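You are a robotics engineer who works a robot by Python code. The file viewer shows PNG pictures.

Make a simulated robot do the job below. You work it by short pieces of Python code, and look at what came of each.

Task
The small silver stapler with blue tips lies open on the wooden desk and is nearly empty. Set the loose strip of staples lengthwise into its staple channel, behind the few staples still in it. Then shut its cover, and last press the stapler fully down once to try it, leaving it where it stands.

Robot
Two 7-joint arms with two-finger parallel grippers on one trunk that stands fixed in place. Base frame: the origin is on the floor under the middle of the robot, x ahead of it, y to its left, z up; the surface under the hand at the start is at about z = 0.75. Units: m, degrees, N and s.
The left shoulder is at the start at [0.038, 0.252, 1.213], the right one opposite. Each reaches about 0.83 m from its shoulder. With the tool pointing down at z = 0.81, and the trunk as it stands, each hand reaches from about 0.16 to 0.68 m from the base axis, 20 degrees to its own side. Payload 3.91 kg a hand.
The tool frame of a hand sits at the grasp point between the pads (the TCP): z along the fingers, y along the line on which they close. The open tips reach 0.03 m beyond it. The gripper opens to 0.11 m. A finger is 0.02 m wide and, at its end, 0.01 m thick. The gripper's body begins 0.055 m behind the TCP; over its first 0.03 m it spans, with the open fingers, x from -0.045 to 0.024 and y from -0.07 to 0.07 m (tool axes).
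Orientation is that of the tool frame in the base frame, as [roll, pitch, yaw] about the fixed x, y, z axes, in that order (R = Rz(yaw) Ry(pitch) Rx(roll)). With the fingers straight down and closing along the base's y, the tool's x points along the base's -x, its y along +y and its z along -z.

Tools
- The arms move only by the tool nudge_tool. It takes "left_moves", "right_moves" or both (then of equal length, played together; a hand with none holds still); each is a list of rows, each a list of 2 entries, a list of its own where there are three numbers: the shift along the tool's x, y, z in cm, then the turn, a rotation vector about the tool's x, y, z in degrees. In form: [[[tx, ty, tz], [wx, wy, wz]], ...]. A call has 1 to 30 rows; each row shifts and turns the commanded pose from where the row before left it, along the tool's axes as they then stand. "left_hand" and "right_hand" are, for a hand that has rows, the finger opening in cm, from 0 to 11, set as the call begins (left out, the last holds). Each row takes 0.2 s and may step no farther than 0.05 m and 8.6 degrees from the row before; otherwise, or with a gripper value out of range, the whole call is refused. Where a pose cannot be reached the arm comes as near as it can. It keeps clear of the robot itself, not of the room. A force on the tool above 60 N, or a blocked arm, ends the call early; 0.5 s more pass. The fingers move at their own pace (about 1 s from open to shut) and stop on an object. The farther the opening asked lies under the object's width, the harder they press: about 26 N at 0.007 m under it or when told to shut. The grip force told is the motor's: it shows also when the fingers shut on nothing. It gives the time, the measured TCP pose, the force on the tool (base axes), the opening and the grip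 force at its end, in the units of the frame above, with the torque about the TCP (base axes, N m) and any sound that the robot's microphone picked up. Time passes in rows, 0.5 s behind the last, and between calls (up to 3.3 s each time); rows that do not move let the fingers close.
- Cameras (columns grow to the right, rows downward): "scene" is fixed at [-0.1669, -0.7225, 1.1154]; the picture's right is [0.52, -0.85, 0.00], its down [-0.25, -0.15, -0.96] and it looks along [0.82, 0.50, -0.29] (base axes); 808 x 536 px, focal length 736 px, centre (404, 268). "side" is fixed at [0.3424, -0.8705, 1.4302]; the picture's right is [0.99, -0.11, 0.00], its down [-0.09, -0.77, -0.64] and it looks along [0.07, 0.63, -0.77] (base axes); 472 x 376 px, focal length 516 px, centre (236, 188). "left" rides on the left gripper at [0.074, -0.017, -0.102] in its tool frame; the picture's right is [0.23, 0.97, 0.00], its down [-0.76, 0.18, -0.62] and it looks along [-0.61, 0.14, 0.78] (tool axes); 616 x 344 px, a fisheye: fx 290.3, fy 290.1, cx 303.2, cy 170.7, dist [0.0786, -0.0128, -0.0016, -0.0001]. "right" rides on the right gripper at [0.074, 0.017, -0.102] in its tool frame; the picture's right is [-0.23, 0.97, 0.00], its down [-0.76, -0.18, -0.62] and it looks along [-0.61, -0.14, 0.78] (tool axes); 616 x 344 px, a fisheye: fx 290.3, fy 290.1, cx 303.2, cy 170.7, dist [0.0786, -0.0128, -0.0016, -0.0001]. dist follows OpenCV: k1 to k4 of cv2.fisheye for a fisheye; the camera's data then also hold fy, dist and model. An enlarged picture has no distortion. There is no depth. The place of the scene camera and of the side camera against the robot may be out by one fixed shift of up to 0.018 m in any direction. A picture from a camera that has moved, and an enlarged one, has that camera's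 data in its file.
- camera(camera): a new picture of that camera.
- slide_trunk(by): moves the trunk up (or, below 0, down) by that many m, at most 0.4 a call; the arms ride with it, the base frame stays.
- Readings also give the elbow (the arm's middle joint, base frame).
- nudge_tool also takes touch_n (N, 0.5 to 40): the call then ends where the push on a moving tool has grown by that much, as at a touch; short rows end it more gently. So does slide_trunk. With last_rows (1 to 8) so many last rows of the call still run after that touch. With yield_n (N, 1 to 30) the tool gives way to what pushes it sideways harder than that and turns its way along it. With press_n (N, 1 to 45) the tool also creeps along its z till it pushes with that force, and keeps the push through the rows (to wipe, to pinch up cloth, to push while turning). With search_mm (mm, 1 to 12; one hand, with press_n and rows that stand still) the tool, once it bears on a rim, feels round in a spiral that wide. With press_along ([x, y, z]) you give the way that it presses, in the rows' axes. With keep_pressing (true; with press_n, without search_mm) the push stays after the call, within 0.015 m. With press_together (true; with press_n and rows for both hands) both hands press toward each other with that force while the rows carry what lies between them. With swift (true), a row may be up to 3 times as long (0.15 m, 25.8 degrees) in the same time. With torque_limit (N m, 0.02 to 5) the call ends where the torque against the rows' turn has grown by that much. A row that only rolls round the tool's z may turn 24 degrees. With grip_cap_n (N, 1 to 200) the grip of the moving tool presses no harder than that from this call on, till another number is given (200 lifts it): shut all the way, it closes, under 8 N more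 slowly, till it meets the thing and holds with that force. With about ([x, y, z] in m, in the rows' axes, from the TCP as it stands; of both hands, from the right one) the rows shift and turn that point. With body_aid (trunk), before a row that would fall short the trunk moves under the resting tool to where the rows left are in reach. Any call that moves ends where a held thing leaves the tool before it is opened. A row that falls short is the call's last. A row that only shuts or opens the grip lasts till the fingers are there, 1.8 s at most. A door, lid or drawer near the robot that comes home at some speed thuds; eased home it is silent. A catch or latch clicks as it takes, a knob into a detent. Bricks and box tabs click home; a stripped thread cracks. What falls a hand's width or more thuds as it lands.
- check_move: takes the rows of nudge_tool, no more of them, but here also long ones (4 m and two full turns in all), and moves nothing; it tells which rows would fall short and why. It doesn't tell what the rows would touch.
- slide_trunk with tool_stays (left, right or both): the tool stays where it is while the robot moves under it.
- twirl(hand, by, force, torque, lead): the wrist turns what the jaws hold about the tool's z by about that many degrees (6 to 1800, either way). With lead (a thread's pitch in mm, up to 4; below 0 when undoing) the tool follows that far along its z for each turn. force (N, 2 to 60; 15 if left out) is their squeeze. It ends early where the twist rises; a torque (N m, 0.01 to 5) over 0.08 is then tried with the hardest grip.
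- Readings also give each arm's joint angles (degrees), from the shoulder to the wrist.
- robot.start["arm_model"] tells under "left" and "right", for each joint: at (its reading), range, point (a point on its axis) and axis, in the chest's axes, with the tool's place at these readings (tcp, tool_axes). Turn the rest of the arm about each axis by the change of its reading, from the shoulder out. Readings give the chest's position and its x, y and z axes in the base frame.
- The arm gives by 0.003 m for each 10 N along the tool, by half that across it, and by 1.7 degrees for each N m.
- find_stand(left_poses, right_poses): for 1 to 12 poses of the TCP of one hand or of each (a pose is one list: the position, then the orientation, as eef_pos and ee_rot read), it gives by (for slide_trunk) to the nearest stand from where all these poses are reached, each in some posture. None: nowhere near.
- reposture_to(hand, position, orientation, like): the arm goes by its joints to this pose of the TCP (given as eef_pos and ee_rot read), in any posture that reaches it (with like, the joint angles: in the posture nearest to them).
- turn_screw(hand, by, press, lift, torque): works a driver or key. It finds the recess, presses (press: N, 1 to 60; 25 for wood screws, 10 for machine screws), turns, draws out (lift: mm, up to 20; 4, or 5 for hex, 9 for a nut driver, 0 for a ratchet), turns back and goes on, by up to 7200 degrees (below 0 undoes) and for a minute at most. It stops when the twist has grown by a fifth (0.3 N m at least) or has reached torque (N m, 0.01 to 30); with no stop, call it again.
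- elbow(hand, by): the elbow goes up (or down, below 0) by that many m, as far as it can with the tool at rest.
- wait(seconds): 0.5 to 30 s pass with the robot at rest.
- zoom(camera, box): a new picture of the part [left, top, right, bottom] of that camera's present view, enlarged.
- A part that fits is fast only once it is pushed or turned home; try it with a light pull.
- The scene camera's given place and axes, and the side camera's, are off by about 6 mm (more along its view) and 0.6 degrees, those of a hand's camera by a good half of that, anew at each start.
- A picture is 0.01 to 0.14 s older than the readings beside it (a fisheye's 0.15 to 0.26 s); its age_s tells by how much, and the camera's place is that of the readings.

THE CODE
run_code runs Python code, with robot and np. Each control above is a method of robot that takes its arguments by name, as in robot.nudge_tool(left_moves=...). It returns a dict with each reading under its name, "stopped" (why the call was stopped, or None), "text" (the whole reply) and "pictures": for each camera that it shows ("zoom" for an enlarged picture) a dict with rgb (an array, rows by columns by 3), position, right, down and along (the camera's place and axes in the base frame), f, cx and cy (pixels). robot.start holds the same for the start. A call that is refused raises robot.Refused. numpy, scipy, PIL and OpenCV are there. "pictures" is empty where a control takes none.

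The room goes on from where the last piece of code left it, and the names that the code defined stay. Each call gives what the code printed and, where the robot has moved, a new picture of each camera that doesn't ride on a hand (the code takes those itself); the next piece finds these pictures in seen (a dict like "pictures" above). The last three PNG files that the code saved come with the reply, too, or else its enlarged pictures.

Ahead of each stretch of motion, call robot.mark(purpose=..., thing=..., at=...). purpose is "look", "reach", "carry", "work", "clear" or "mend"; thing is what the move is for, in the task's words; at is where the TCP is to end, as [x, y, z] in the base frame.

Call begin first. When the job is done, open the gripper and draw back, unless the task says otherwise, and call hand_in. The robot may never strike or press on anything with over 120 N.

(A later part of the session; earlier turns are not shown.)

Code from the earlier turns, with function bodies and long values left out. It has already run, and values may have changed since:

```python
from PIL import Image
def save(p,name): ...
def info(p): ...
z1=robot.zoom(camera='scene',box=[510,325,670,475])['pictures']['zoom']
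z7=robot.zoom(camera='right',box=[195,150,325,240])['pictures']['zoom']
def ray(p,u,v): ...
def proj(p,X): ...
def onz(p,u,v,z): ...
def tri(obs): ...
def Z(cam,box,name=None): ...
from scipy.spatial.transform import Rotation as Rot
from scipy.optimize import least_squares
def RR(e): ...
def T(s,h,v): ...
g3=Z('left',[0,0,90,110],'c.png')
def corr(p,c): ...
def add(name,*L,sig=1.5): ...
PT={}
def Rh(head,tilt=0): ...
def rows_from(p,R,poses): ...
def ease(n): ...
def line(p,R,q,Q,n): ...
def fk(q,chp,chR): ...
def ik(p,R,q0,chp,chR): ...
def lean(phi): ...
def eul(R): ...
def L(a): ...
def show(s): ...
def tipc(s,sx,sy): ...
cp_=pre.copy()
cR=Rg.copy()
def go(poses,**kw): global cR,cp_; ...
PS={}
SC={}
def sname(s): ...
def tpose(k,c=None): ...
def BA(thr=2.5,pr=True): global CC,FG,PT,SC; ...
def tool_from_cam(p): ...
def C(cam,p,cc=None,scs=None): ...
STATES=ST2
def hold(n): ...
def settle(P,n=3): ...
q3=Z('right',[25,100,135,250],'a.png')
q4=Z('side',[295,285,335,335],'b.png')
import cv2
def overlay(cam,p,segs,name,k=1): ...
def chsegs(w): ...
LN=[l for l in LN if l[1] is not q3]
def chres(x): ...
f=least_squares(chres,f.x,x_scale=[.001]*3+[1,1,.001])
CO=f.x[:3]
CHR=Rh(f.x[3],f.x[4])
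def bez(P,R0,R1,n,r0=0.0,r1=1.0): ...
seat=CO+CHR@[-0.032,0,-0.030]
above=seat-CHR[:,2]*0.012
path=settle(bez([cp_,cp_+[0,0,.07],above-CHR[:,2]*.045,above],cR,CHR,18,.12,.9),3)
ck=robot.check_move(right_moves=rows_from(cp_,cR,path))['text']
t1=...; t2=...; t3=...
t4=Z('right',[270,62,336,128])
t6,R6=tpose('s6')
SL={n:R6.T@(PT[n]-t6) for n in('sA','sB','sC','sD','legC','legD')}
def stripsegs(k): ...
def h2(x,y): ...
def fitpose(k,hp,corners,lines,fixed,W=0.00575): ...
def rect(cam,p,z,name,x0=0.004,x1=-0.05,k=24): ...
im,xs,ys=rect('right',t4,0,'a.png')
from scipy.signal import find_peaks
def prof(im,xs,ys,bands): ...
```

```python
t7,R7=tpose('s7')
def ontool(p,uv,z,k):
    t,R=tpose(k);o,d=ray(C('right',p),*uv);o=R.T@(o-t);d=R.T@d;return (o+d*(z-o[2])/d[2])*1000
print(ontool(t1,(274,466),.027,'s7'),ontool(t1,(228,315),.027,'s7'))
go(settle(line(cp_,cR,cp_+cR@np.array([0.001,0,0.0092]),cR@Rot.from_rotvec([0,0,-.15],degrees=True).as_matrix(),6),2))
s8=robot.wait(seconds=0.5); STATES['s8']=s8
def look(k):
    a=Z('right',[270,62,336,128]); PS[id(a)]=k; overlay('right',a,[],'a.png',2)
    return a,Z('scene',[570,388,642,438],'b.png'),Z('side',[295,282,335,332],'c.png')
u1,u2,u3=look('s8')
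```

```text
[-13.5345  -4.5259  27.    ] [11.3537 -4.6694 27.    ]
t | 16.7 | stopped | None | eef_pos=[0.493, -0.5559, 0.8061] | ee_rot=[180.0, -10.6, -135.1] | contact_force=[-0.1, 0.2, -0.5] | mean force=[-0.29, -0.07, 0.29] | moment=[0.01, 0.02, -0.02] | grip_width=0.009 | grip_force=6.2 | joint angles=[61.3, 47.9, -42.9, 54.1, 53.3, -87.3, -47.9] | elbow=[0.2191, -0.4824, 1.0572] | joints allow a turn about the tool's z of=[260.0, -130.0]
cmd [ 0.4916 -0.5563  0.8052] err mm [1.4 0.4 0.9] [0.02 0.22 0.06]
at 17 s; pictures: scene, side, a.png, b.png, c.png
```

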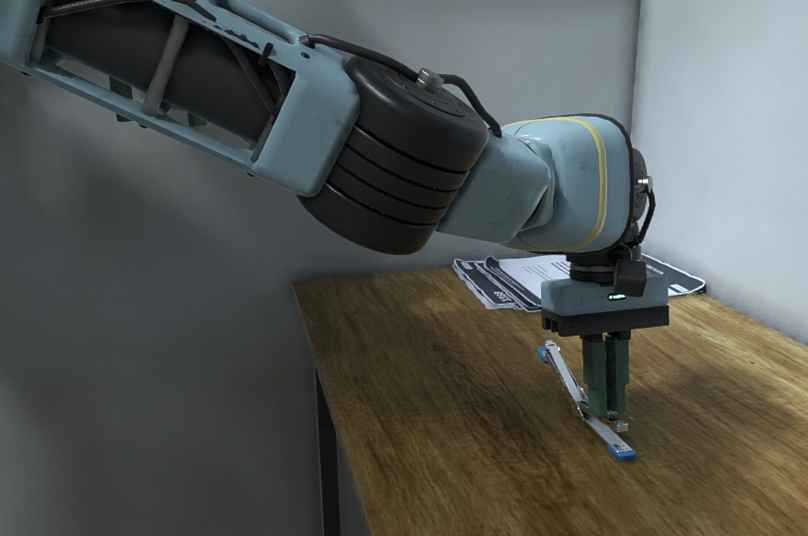

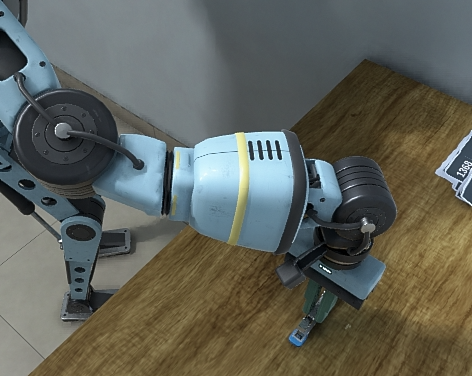

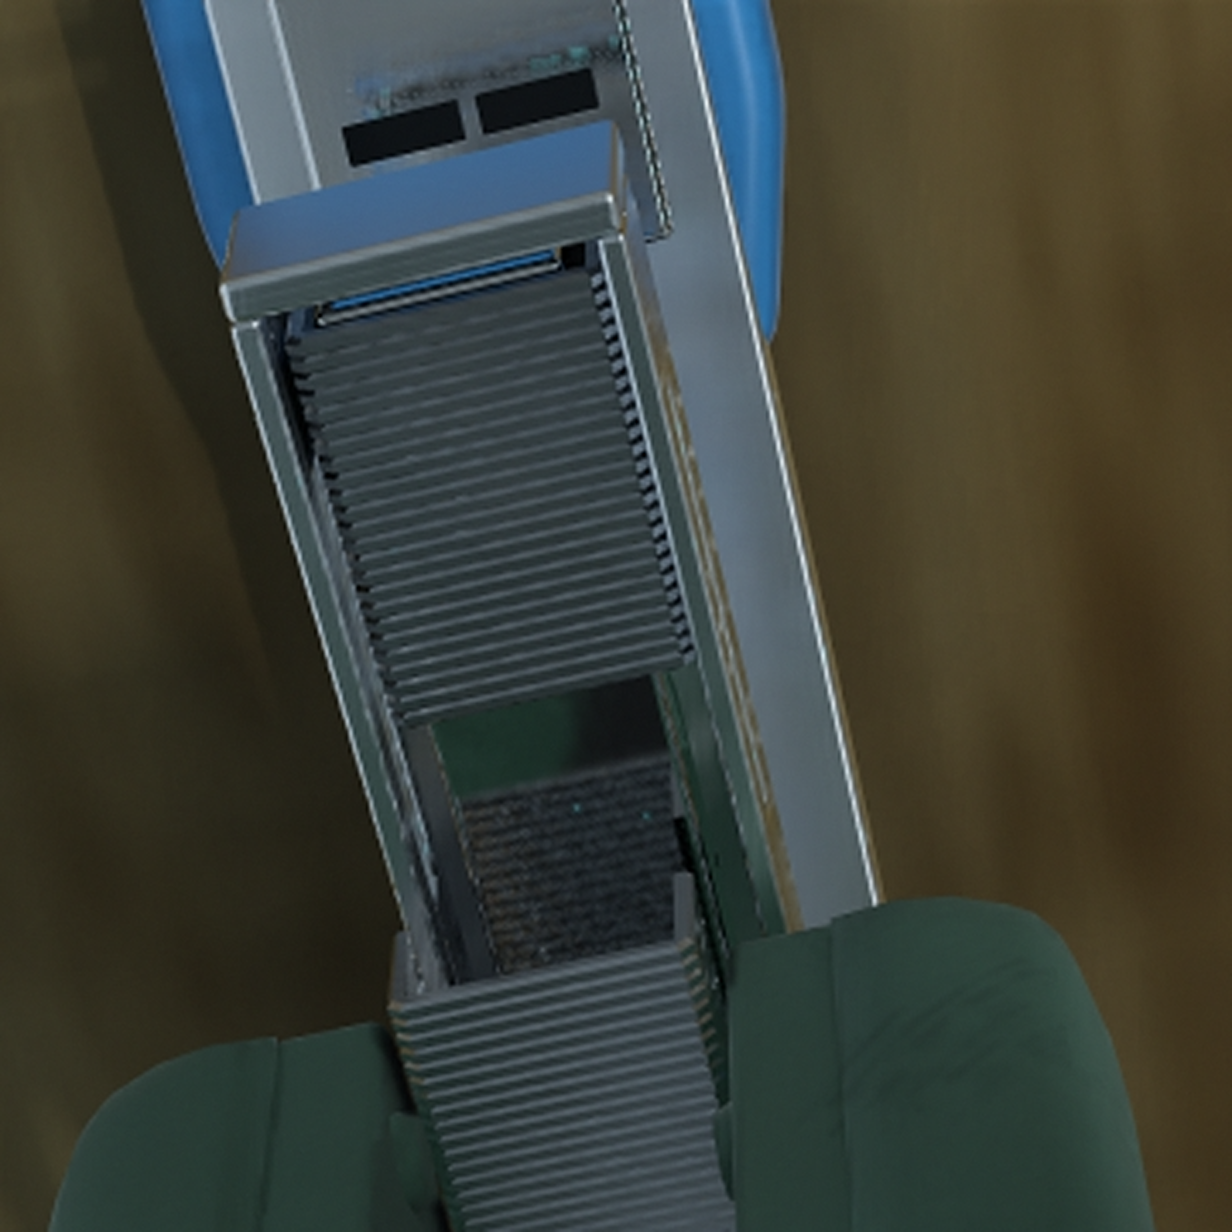

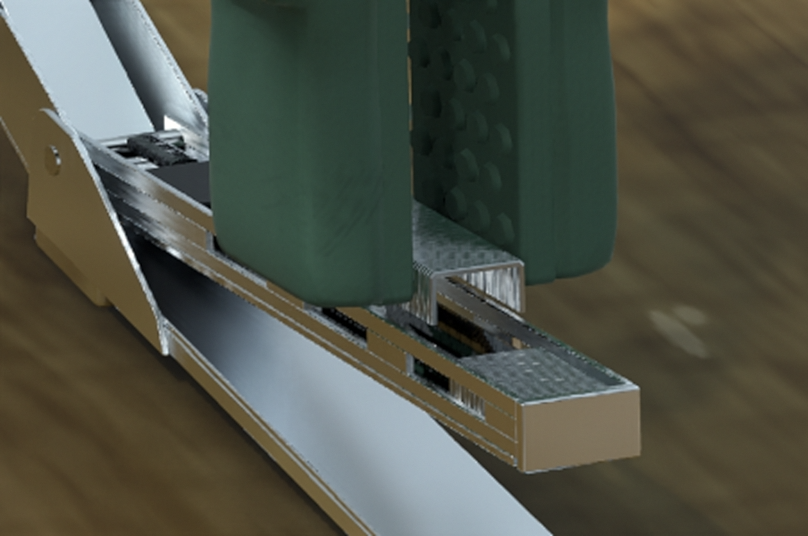

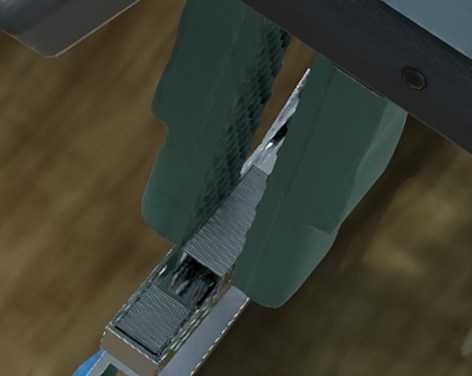

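```python
SL['sB']=np.array([-13.55,-4.58,27.0])/1e3; SL['sA']=np.array([-13.55,4.48,27.2])/1e3
fitpose('s8',u1,[(-1,h2(219,284)),(1,h2(615,191))],[(-1,[h2(231,330),h2(404,925)]),(1,[h2(623,240),h2(786,930)])],
 [('scene',u2,'sD',(432,273)),('scene',u2,'sC',(524,260)),('side',u3,'sD',(183,251)),('side',u3,'sC',(224,278))])
im,xs,ys=rect('right',u1,0,'a.png',x1=-.032); prof(im,xs,ys,[(-2,-6),(-8,-12),(-15,-18)])
```

```text
W 0.005655670166010158 [-0.2  0.3 -0.7  0.1 -0.1 -0.1 -0.5  0.1  0.2  0.8  0.  -0.3 -0.3 -1.4
  0.1 -0.8 -0.1 -0.4 -0.8  0.1  0.1 -0.3]
tool in channel mm [-31.4978  -1.2645 -32.384 ] rot [-0.0395  0.22   -0.0046]
sA [-44.94   3.24  -5.14]
sB [-44.94  -5.82  -5.33]
sC [-20.02  -5.89  -5.43]
sD [-20.02   3.18  -5.17]
legC [-20.    -5.96  -0.91]
legD [-20.     3.4   -1.02]
tip [-31.38  -1.24  -2.38] cmd tip [-31.    0.   -2.8]
(-2, -6) [-5.62 -4.96 -1.25  4.63  5.    5.63  6.33  8.63  8.96] [173. 132.  72.  86. 183. 132. 130. 213. 129.]
(-8, -12) [-5.58 -4.92 -4.37  4.63  5.    5.63  5.92  6.38  8.58] [168. 123. 106.  82. 157. 127. 121. 130. 212.]
(-15, -18) [-5.58 -4.92 -4.33 -3.25  3.67  5.    5.67  5.96  6.38  8.54] [133.  92. 128.  62.  65.  86. 113. 115. 112. 204.]
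at 17 s; pictures: a.png
```

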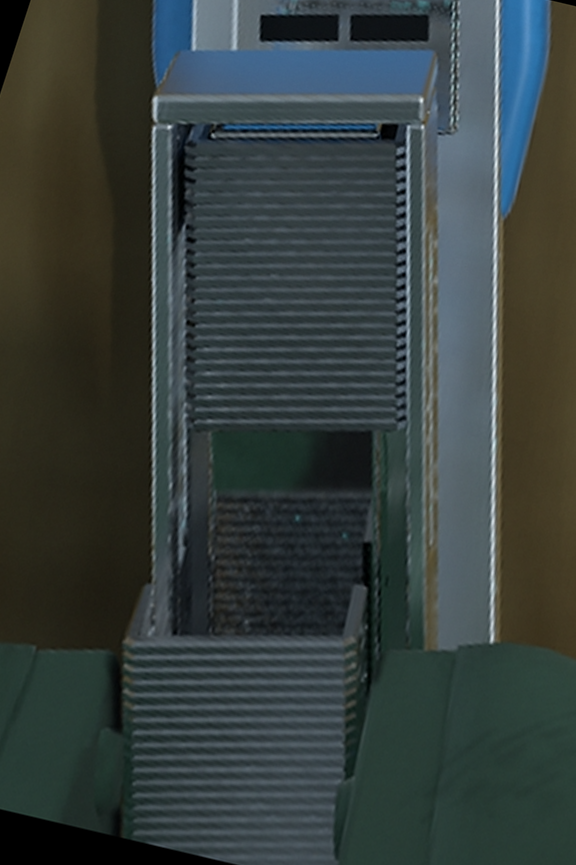

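```python
go(settle(line(cp_,cR,cp_+cR@np.array([0.0,0.0013,0.0]),cR,3),2))
s9=robot.wait(seconds=0.5); STATES['s9']=s9
v1,v2,v3=look('s9')
def track(pa,pb,uv,r=22,S=60):
    A=cv2.cvtColor(np.ascontiguousarray(pa['rgb']).astype('uint8'),cv2.COLOR_RGB2GRAY);B=cv2.cvtColor(np.ascontiguousarray(pb['rgb']).astype('uint8'),cv2.COLOR_RGB2GRAY)
    A=cv2.GaussianBlur(A,(0,0),1);B=cv2.GaussianBlur(B,(0,0),1)
    x,y=int(round(uv[0])),int(round(uv[1]));t=A[y-r:y+r+1,x-r:x+r+1];x0,y0=max(x-r-S,0),max(y-r-S,0)
    m=cv2.matchTemplate(B[y0:y+r+S+1,x0:x+r+S+1],t,cv2.TM_CCOEFF_NORMED);j,i=np.unravel_index(m.argmax(),m.shape)
    sub=lambda a,b,c:(a-c)/(2*(a-2*b+c))
    d=np.array([x0+i+r-x+sub(*m[j,i-1:i+2]),y0+j+r-y+sub(*m[j-1:j+2,i])]);print('track',d.round(1),round(float(m.max()),2));return d
def refit(k,a,b,c):
    d1=track(u1,a,h2(219,284));d2=track(u1,a,h2(615,191));d3=track(u2,b,(480,180),r=50);d4=track(u3,c,(415,77),r=25,S=30)
    fitpose(k,a,[(-1,h2(219,284)+d1),(1,h2(615,191)+d2)],[(-1,[h2(231,330)+d1]),(1,[h2(623,240)+d2])],
     [('scene',b,'sD',(432,273)+d3),('scene',b,'sC',(524,260)+d3)])
    im,xs,ys=rect('right',a,0,'a.png',x1=-.032); prof(im,xs,ys,[(-2,-6),(-8,-12),(-15,-18)])
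refit('s9',v1,v2,v3)
```

```text
t | 18.3 | stopped | None | eef_pos=[0.4906, -0.5563, 0.8038] | ee_rot=[180.0, -10.6, -135.1] | contact_force=[-0.6, -0.1, 0.1] | mean force=[-0.09, 0.14, 0.0] | moment=[0.0, -0.04, -0.01] | grip_width=0.009 | grip_force=6.8 | joint angles=[60.9, 48.3, -42.8, 54.9, 53.5, -87.5, -47.5] | elbow=[0.2148, -0.4855, 1.0579] | joints allow a turn about the tool's z of=[260.0, -130.0]
cmd [ 0.4907 -0.5554  0.8052] err mm [-0.1 -0.9 -1.4] [0.02 0.22 0.06]
track [-25.8  21.8] 0.96
track [-27.1  22. ] 0.81
track [-13.3   6.1] 0.98
track [-11.2  -2.8] 0.94
W 0.00565575343082043 [-0.3  0.1 -0.8  0.2 -0.1 -0.3  0.   0.6 -0.1 -0.6  0.1  0.   0.5  0.1
  0.1 -0. ]
tool in channel mm [-30.6929   0.5422 -32.3311] rot [-0.0295  0.2305 -0.0923]
sA [-44.13   5.06  -5.08]
sB [-44.14  -4.    -5.27]
sC [-19.22  -4.11  -5.38]
sD [-19.2    4.96  -5.11]
legC [-19.2   -4.17  -0.86]
legD [-19.18   5.19  -0.97]
tip [-30.57   0.56  -2.33] cmd tip [-31.    1.3  -2.8]
(-2, -6) [-11.12 -11.04  -5.58  -4.96   4.63   5.     5.67   6.42   8.92   9.21] [ 41.  41. 185. 136.  92. 194. 136. 139. 227. 132.]
(-8, -12) [-5.58 -4.92 -4.46 -2.92  4.67  5.    5.67  6.    6.46  8.83] [185. 121. 112.  77.  86. 163. 129. 135. 135. 218.]
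(-15, -18) [-5.58 -4.96 -4.25 -3.83 -2.96 -1.37  3.71  5.04  5.71  6.04  6.46  8.79] [145.  81. 136.  72.  79.  53.  69.  87. 106. 112. 115. 215.]
at 19 s; pictures: scene, side, b.png, c.png, a.png
```

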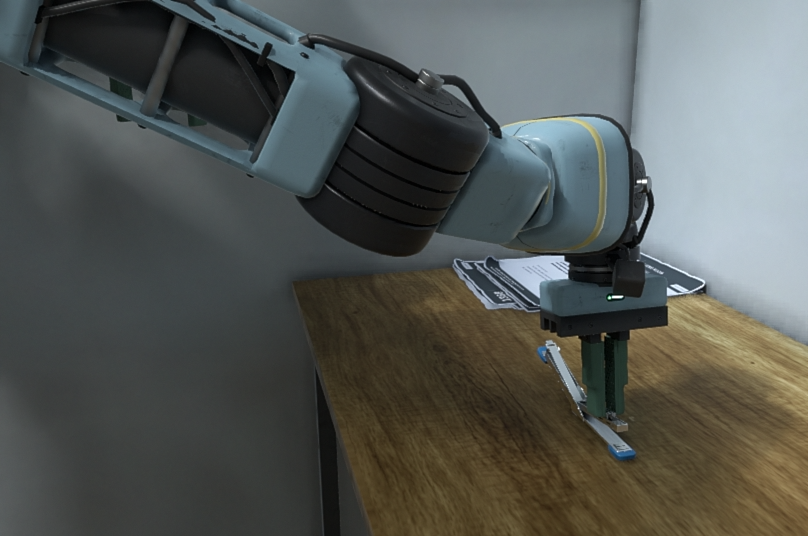

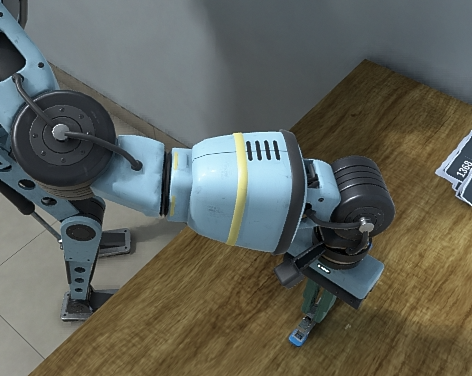

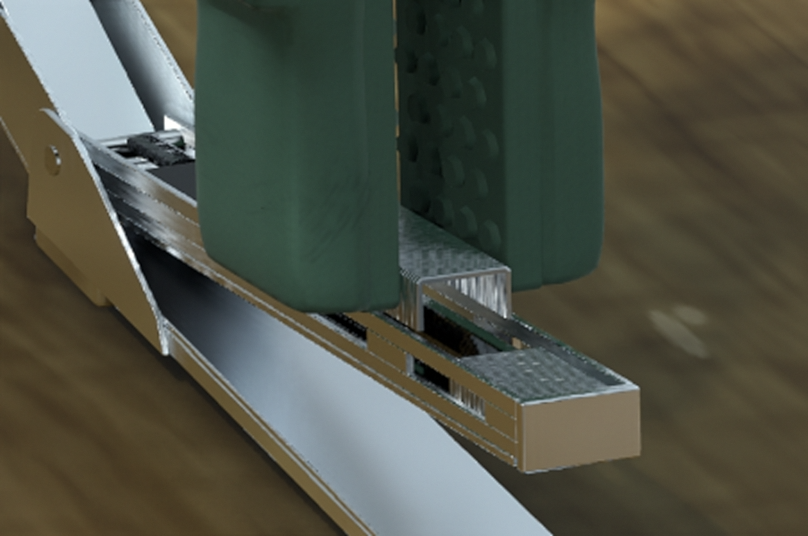

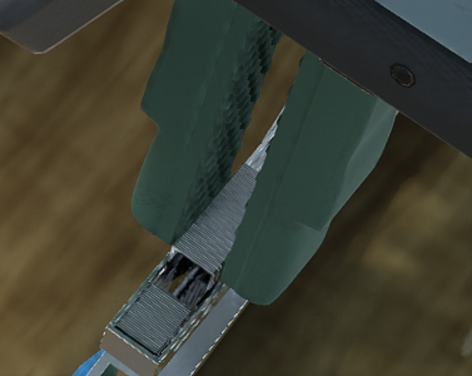

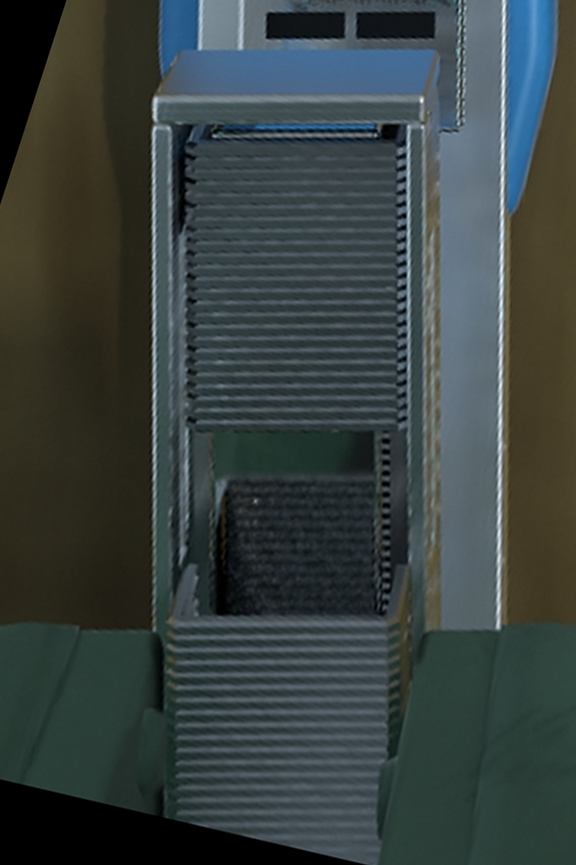

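```python
def step(k,d,n=3,**kw):
    s=go(settle(line(cp_,cR,cp_+cR@(np.array(d)/1e3),cR,n),3),**kw); STATES[k]=s
    a,b,c=look(k); refit(k,a,b,c); return a,b,c
w_=step('s10',[0,-0.1,0.7])
```

```text
t | 20.1 | stopped | None | eef_pos=[0.4907, -0.5561, 0.8038] | ee_rot=[180.0, -10.6, -135.1] | contact_force=[0.7, -0.5, -0.1] | mean force=[-0.2, 0.04, -0.26] | moment=[0.0, 0.0, 0.02] | grip_width=0.009 | grip_force=6.2 | joint angles=[60.9, 48.3, -42.8, 54.9, 53.4, -87.5, -47.5] | elbow=[0.2148, -0.4855, 1.0579] | joints allow a turn about the tool's z of=[260.0, -130.0]
cmd [ 0.4906 -0.5555  0.8045] err mm [ 0.1 -0.6 -0.7] [0.02 0.22 0.06]
track [-26.9  18.4] 0.96
track [-28.1  18.5] 0.8
track [-14.3   5.5] 0.98
track [-10.8  -3.5] 0.93
W 0.005656719262961809 [-0.3  0.1 -0.8  0.2 -0.2 -0.3 -0.   0.6 -0.1 -0.6  0.2  0.   0.5  0.1
  0.1 -0.1]
tool in channel mm [-30.8888   0.5389 -32.3272] rot [-0.032   0.2274 -0.0805]
sA [-44.32   5.05  -5.08]
sB [-44.34  -4.01  -5.27]
sC [-19.41  -4.11  -5.38]
sD [-19.4    4.97  -5.11]
legC [-19.4   -4.17  -0.86]
legD [-19.38   5.19  -0.96]
tip [-30.77   0.56  -2.33] cmd tip [-31.    1.2  -2.1]
(-2, -6) [-11.04  -5.58  -4.92   4.63   5.     5.63   6.42   8.92   9.21] [ 36. 167. 124.  81. 173. 120. 124. 204. 121.]
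(-8, -12) [-5.58 -4.92 -4.46 -2.67  4.67  5.    5.67  6.    6.46  8.83] [166. 108.  99.  69.  79. 150. 116. 119. 121. 199.]
(-15, -18) [-5.58 -4.92 -4.25 -3.83 -2.96  3.71  5.04  5.71  6.04  6.46  8.79] [133.  70. 115.  59.  72.  61.  75.  94. 102. 104. 195.]
at 20 s; pictures: scene, side, b.png, c.png, a.png
```

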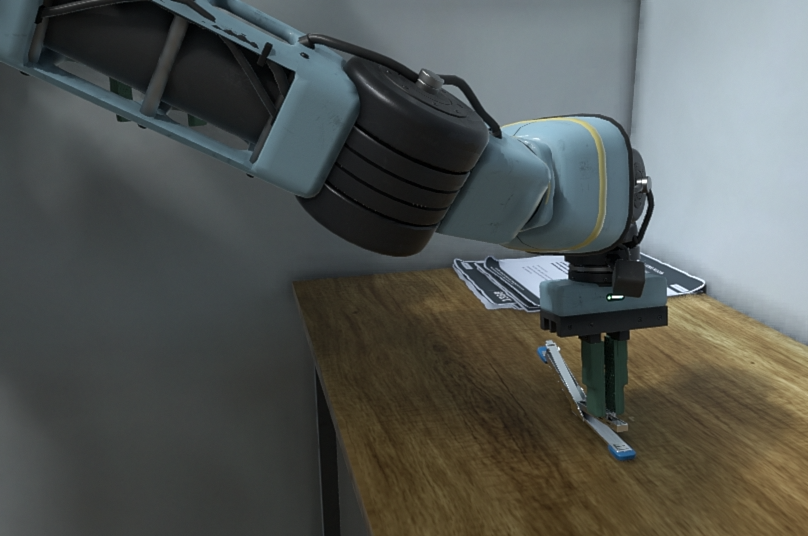

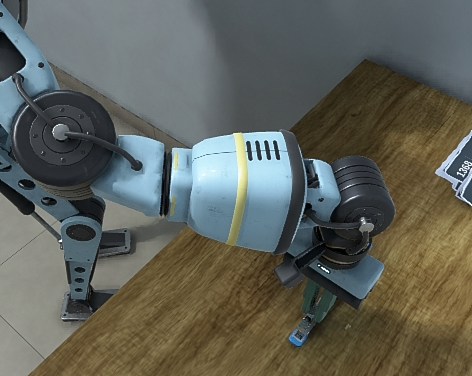

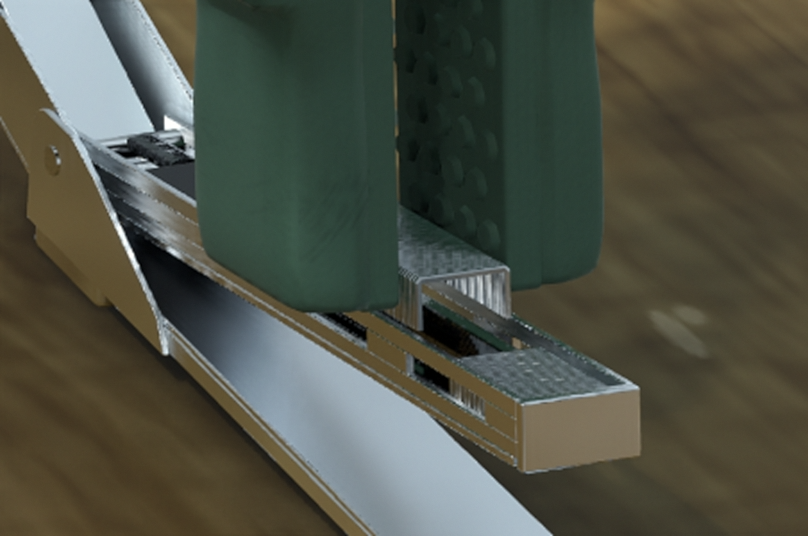

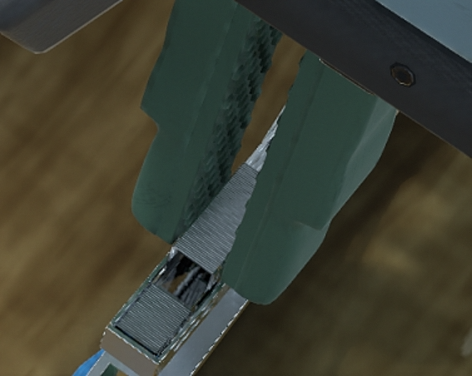

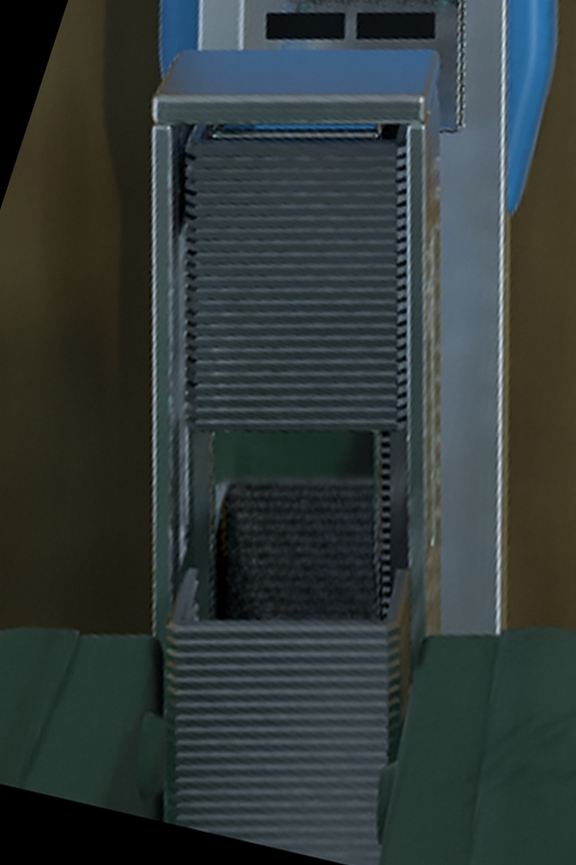

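```python
w_=step('s11',[0,-0.2,0.9])
```

```text
t | 21.4 | stopped | None | eef_pos=[0.4909, -0.5549, 0.8033] | ee_rot=[180.0, -10.6, -135.1] | contact_force=[-0.1, 0.3, 0.8] | mean force=[0.0, -0.17, 0.03] | moment=[0.01, 0.0, 0.0] | grip_width=0.009 | grip_force=6.6 | joint angles=[60.9, 48.2, -42.8, 54.7, 53.4, -87.3, -47.6] | elbow=[0.2202, -0.4856, 1.0574] | joints allow a turn about the tool's z of=[260.0, -130.0]
cmd [ 0.4907 -0.5558  0.8037] err mm [ 0.2  0.9 -0.4] [0.02 0.22 0.06]
track [-24.8  19.7] 0.96
track [-24.6  20.1] 0.78
track [-15.3  16.1] 0.99
track [-12.   -0.5] 0.95
W 0.005645940620900677 [-0.5 -0.2 -0.8  0.   0.  -0.2  0.9  0.7  0.7 -0.6  0.2 -0.6  0.2  0.
  0.1  0.7]
tool in channel mm [-31.1707   0.4242 -31.2329] rot [ 0.0282  0.2496 -0.314 ]
sA [-44.58   4.96  -3.97]
sB [-44.63  -4.1   -4.18]
sC [-19.7   -4.29  -4.29]
sD [-19.66   4.78  -4.02]
legC [-19.69  -4.37   0.23]
legD [-19.63   4.99   0.13]
tip [-31.04   0.41  -1.23] cmd tip [-31.    1.   -1.2]
(-2, -6) [-11.17 -11.    -5.58  -4.92   4.67   5.     5.67   6.42   8.88   9.17] [ 37.  37. 174. 130.  83. 181. 125. 129. 214. 125.]
(-8, -12) [-5.58 -4.87 -4.29 -3.12  4.71  5.04  5.67  6.    6.46  8.83] [168. 117. 109.  72.  76. 155. 118. 124. 126. 208.]
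(-15, -18) [-5.54 -4.25 -3.79 -3.    3.67  5.04  5.71  6.04  6.5   8.75] [140. 116.  66.  55.  58.  83.  99. 102. 108. 197.]
at 21 s; pictures: scene, side, b.png, c.png, a.png
```

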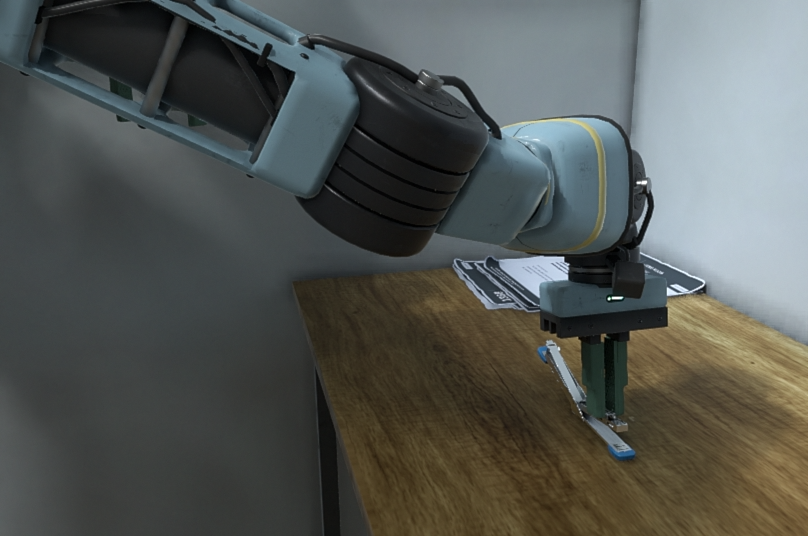

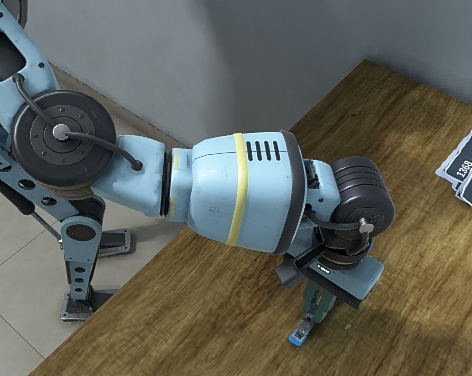

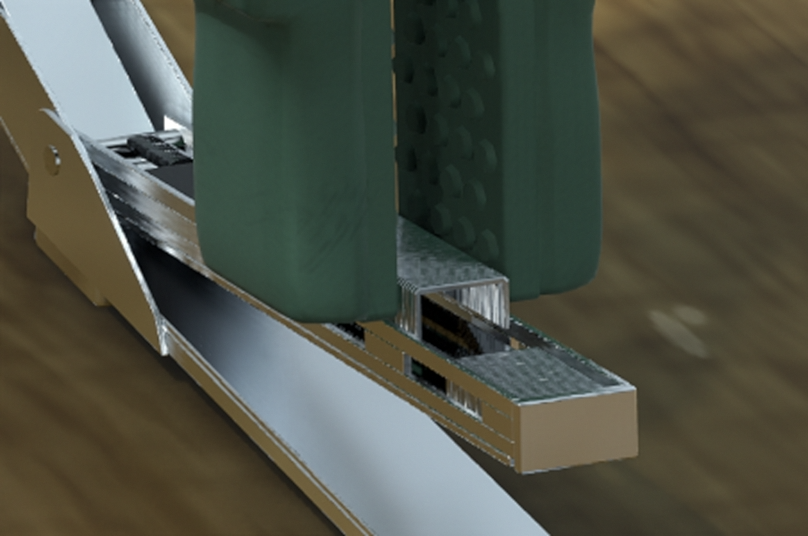

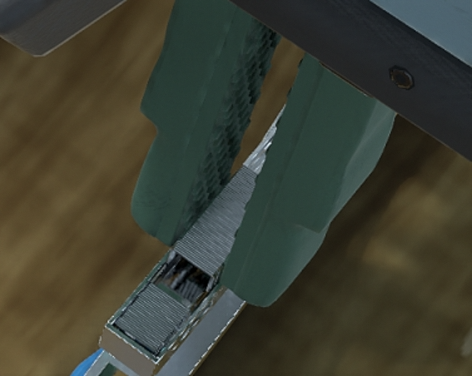

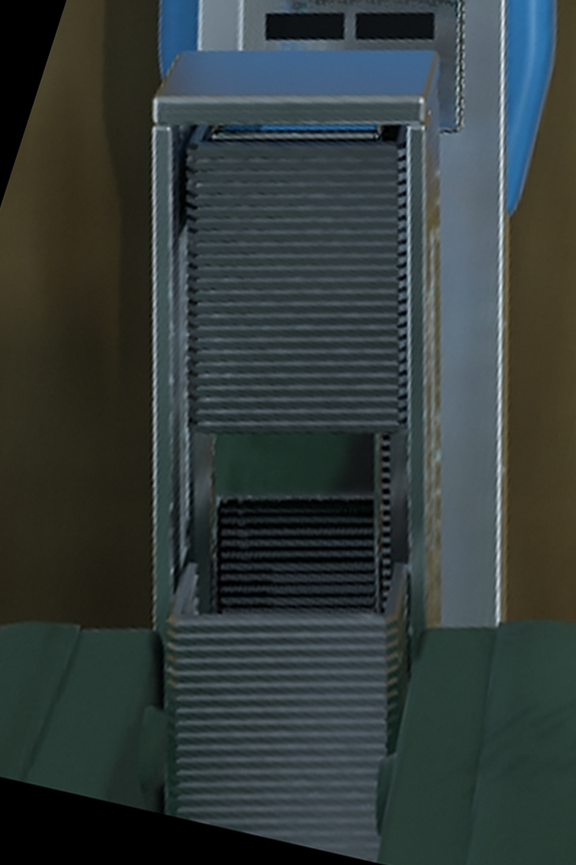

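```python
w_=step('s12',[0,-0.1,1.3]); overlay('right',w_[0],[],'c.png',2)
print(track(u2,w_[1],(580,430),r=60,S=15))
```

```text
t | 22.7 | stopped | None | eef_pos=[0.4907, -0.5548, 0.8039] | ee_rot=[180.0, -10.6, -135.1] | contact_force=[-0.3, -0.2, 0.2] | mean force=[0.09, -0.21, 0.36] | moment=[-0.06, 0.02, 0.0] | grip_width=0.009 | grip_force=6.7 | joint angles=[60.8, 48.1, -42.9, 54.6, 53.4, -87.2, -47.6] | elbow=[0.2156, -0.4868, 1.057] | joints allow a turn about the tool's z of=[260.0, -130.0]
cmd [ 0.4906 -0.556   0.8024] err mm [0.1 1.2 1.5] [0.02 0.22 0.06]
track [-26.7  21.9] 0.96
track [-25.4  22.4] 0.79
track [-15.9  23.5] 0.99
track [-12.8   1.6] 0.93
W 0.005645241707240104 [-0.4 -0.1 -0.8 -0.   0.  -0.2  0.9  0.6  0.6 -0.7  0.2 -0.6 -0.5  0.1
  0.1  0.8]
tool in channel mm [-31.2923   0.4333 -30.5141] rot [ 0.0241  0.2364 -0.3261]
sA [-44.7    4.98  -3.26]
sB [-44.76  -4.08  -3.46]
sC [-19.83  -4.29  -3.57]
sD [-19.78   4.78  -3.29]
legC [-19.82  -4.36   0.95]
legD [-19.76   5.     0.85]
tip [-31.17   0.42  -0.51] cmd tip [-31.    0.9   0.1]
(-2, -6) [-11.    -5.58  -4.92   4.67   5.     5.67   6.42   8.88   9.17] [ 34. 162. 120.  74. 168. 117. 118. 198. 114.]
(-8, -12) [-5.58 -4.87 -4.29 -3.29  4.71  5.04  5.67  6.    6.46  8.83] [157. 105.  97.  66.  70. 146. 107. 114. 116. 192.]
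(-15, -18) [-5.54 -4.92 -4.21 -3.79  3.67  5.04  5.71  6.04  6.5   8.79] [130.  76. 107.  55.  56.  76.  91.  91.  99. 184.]
track [-3.2  0.4] 0.98
[-3.159   0.4182]
at 23 s; pictures: scene, side, b.png, a.png, c.png
```

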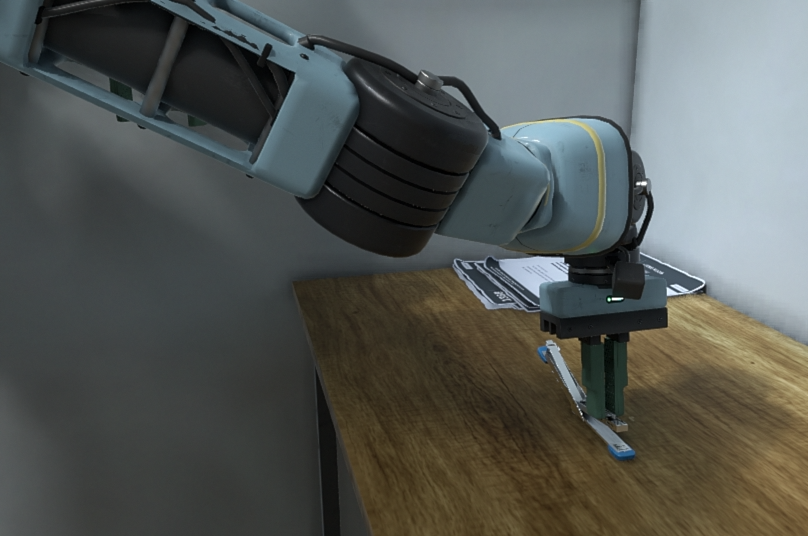

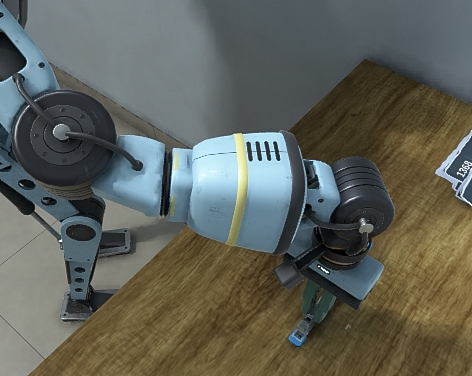

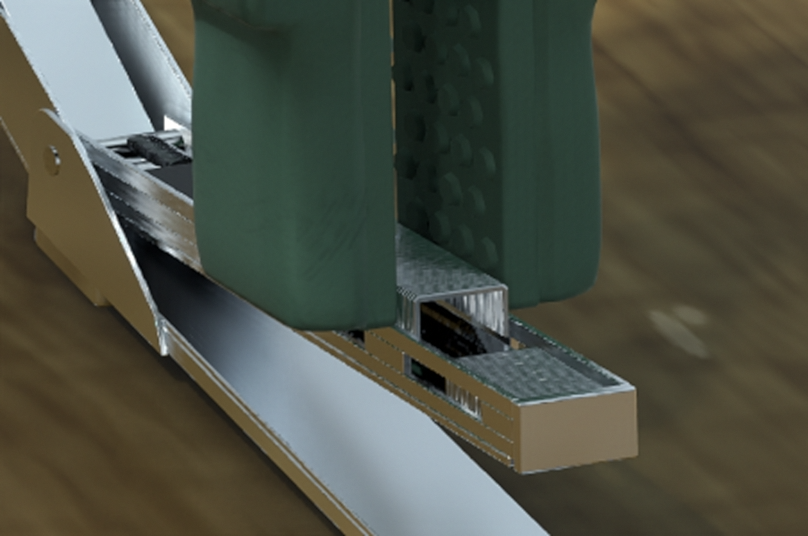

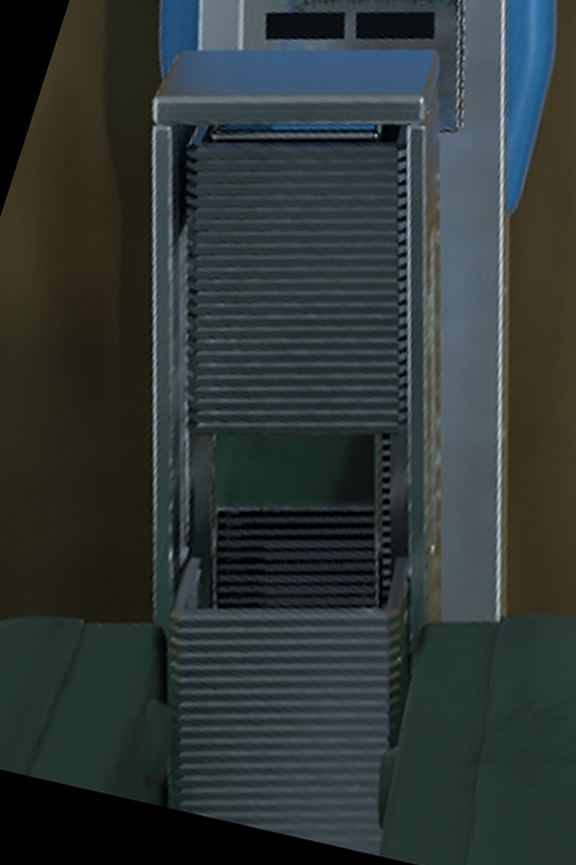

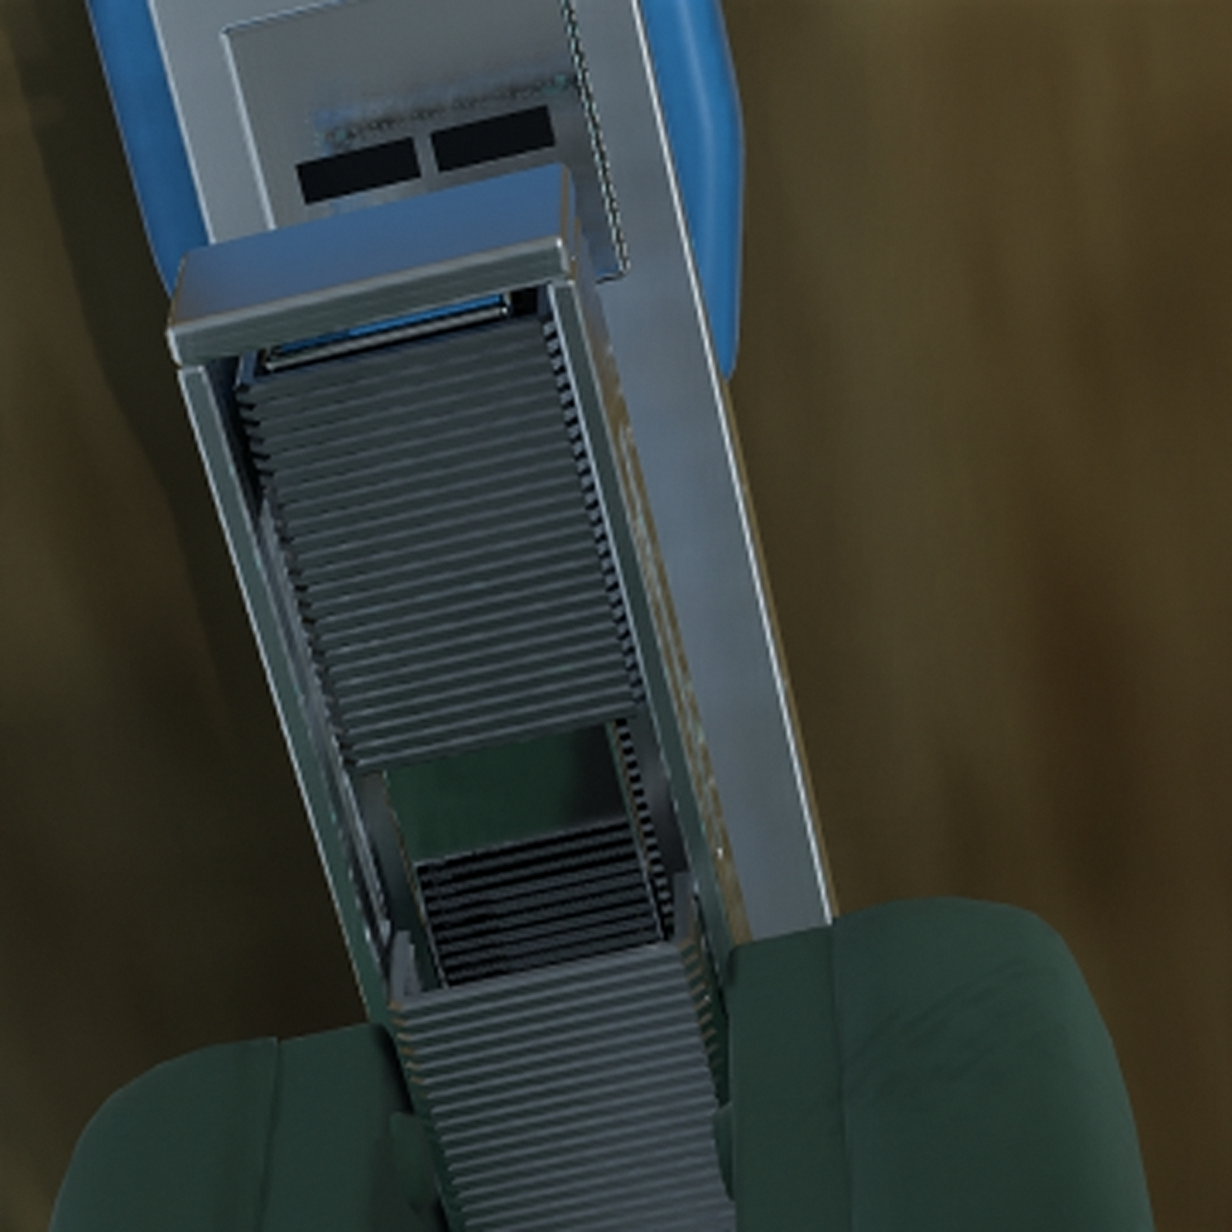

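```python
robot.mark(purpose='clear',thing='loose strip of staples',at=L(cp_))
s13=go(hold(6),right_hand=1.4); STATES['s13']=s13
x1,x2,x3=look('s13'); save(x1,'a.png')
```

```text
t | 24.1 | stopped | None | eef_pos=[0.4905, -0.5559, 0.8031] | ee_rot=[180.0, -10.6, -135.1] | contact_force=[-0.1, -1.0, -0.4] | mean force=[0.13, -0.04, 0.14] | moment=[-0.03, -0.03, 0.02] | grip_width=0.0142 | grip_force=0.1 | joint angles=[60.8, 48.0, -42.9, 54.4, 53.3, -87.1, -47.7] | elbow=[0.2156, -0.4868, 1.057] | joints allow a turn about the tool's z of=[260.0, -130.0]
cmd [ 0.4906 -0.556   0.8024] err mm [-0.1  0.1  0.7] [0.02 0.22 0.06]
at 24 s; pictures: scene, side, b.png, c.png, a.png
```

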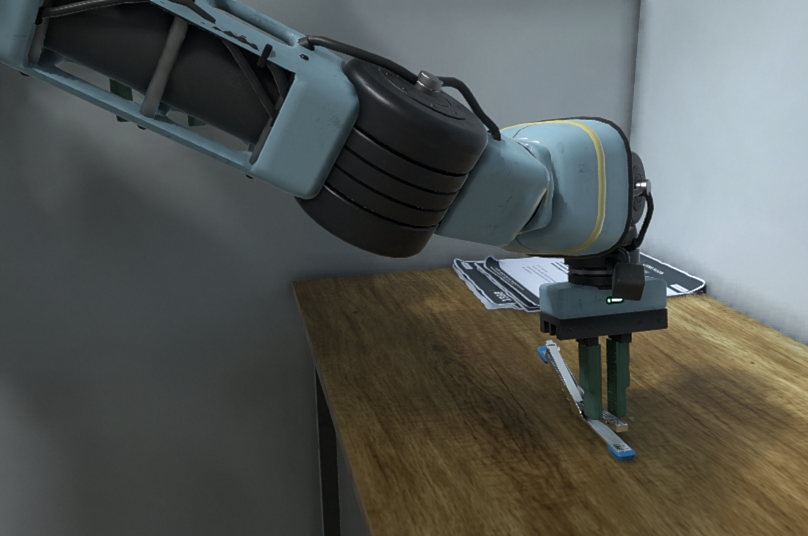

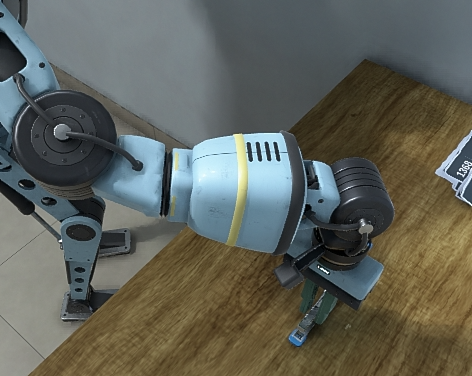

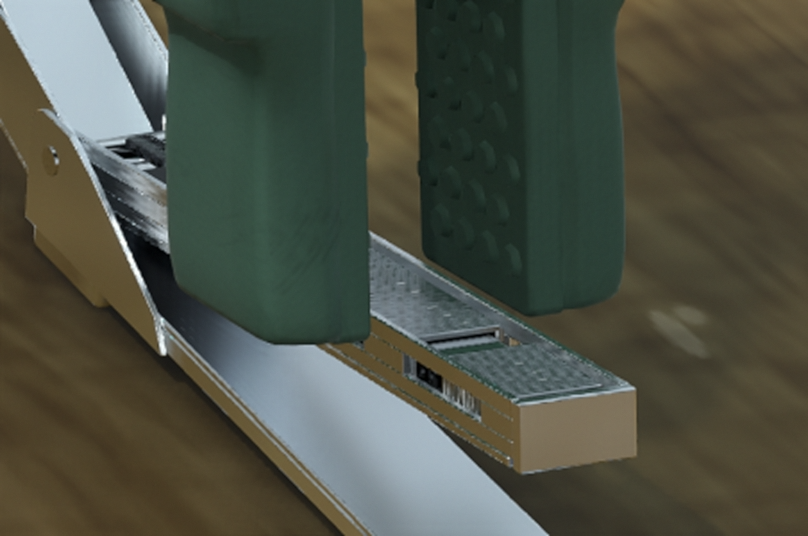

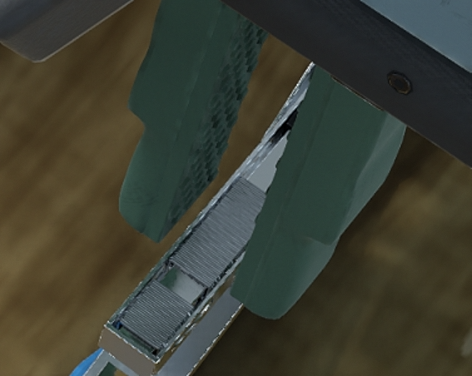

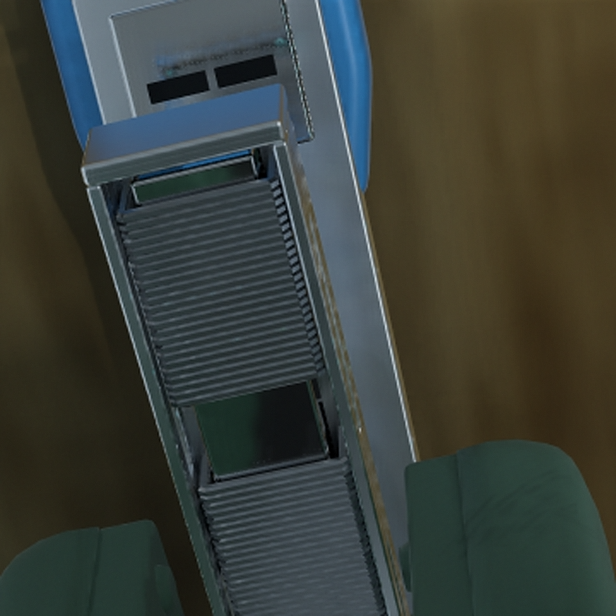

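```python
HD=224.6; SR=Rh(HD); U_,V_=SR[:,0],SR[:,1]; UP=np.array([0,0,1.])
H=CO+CHR@[-.08456,0,.00197]; print(H,U_,V_)
def sideview(cam,p,y,k=5):
    q=C(cam,p);us=np.arange(-.11,.11,.001/k);hs=np.arange(.06,-.02,-.001/k)
    X=H+us[None,:,None]*U_+hs[:,None,None]*UP+y*V_-q['position'];d=X@q['along']
    im=cv2.remap(np.ascontiguousarray(p['rgb']).astype('uint8'),(q['cx']+q['f']*(X@q['right'])/d).astype('f'),(q['cy']+q['f']*(X@q['down'])/d).astype('f'),cv2.INTER_CUBIC)
    for a in range(-110,110,10):
        for b in range(-10,60,10): cv2.circle(im,((a+110)*k,(60-b)*k),2 if a%50==0 or b==0 else 1,(255,60,60),-1)
    return im
Image.fromarray(np.vstack([sideview('scene',z1,.009),sideview('right',z7,.009),sideview('left',g3,.009)])).save('a.png')
y1=Z('scene',[525,332,597,380],'b.png'); y2=Z('left',[20,55,70,105],'c.png')
```

```text
[ 0.5245 -0.5236  0.7614] [-0.712  -0.7022  0.    ] [-0.7022  0.712   0.    ]
at 24 s; pictures: a.png, b.png, c.png
```

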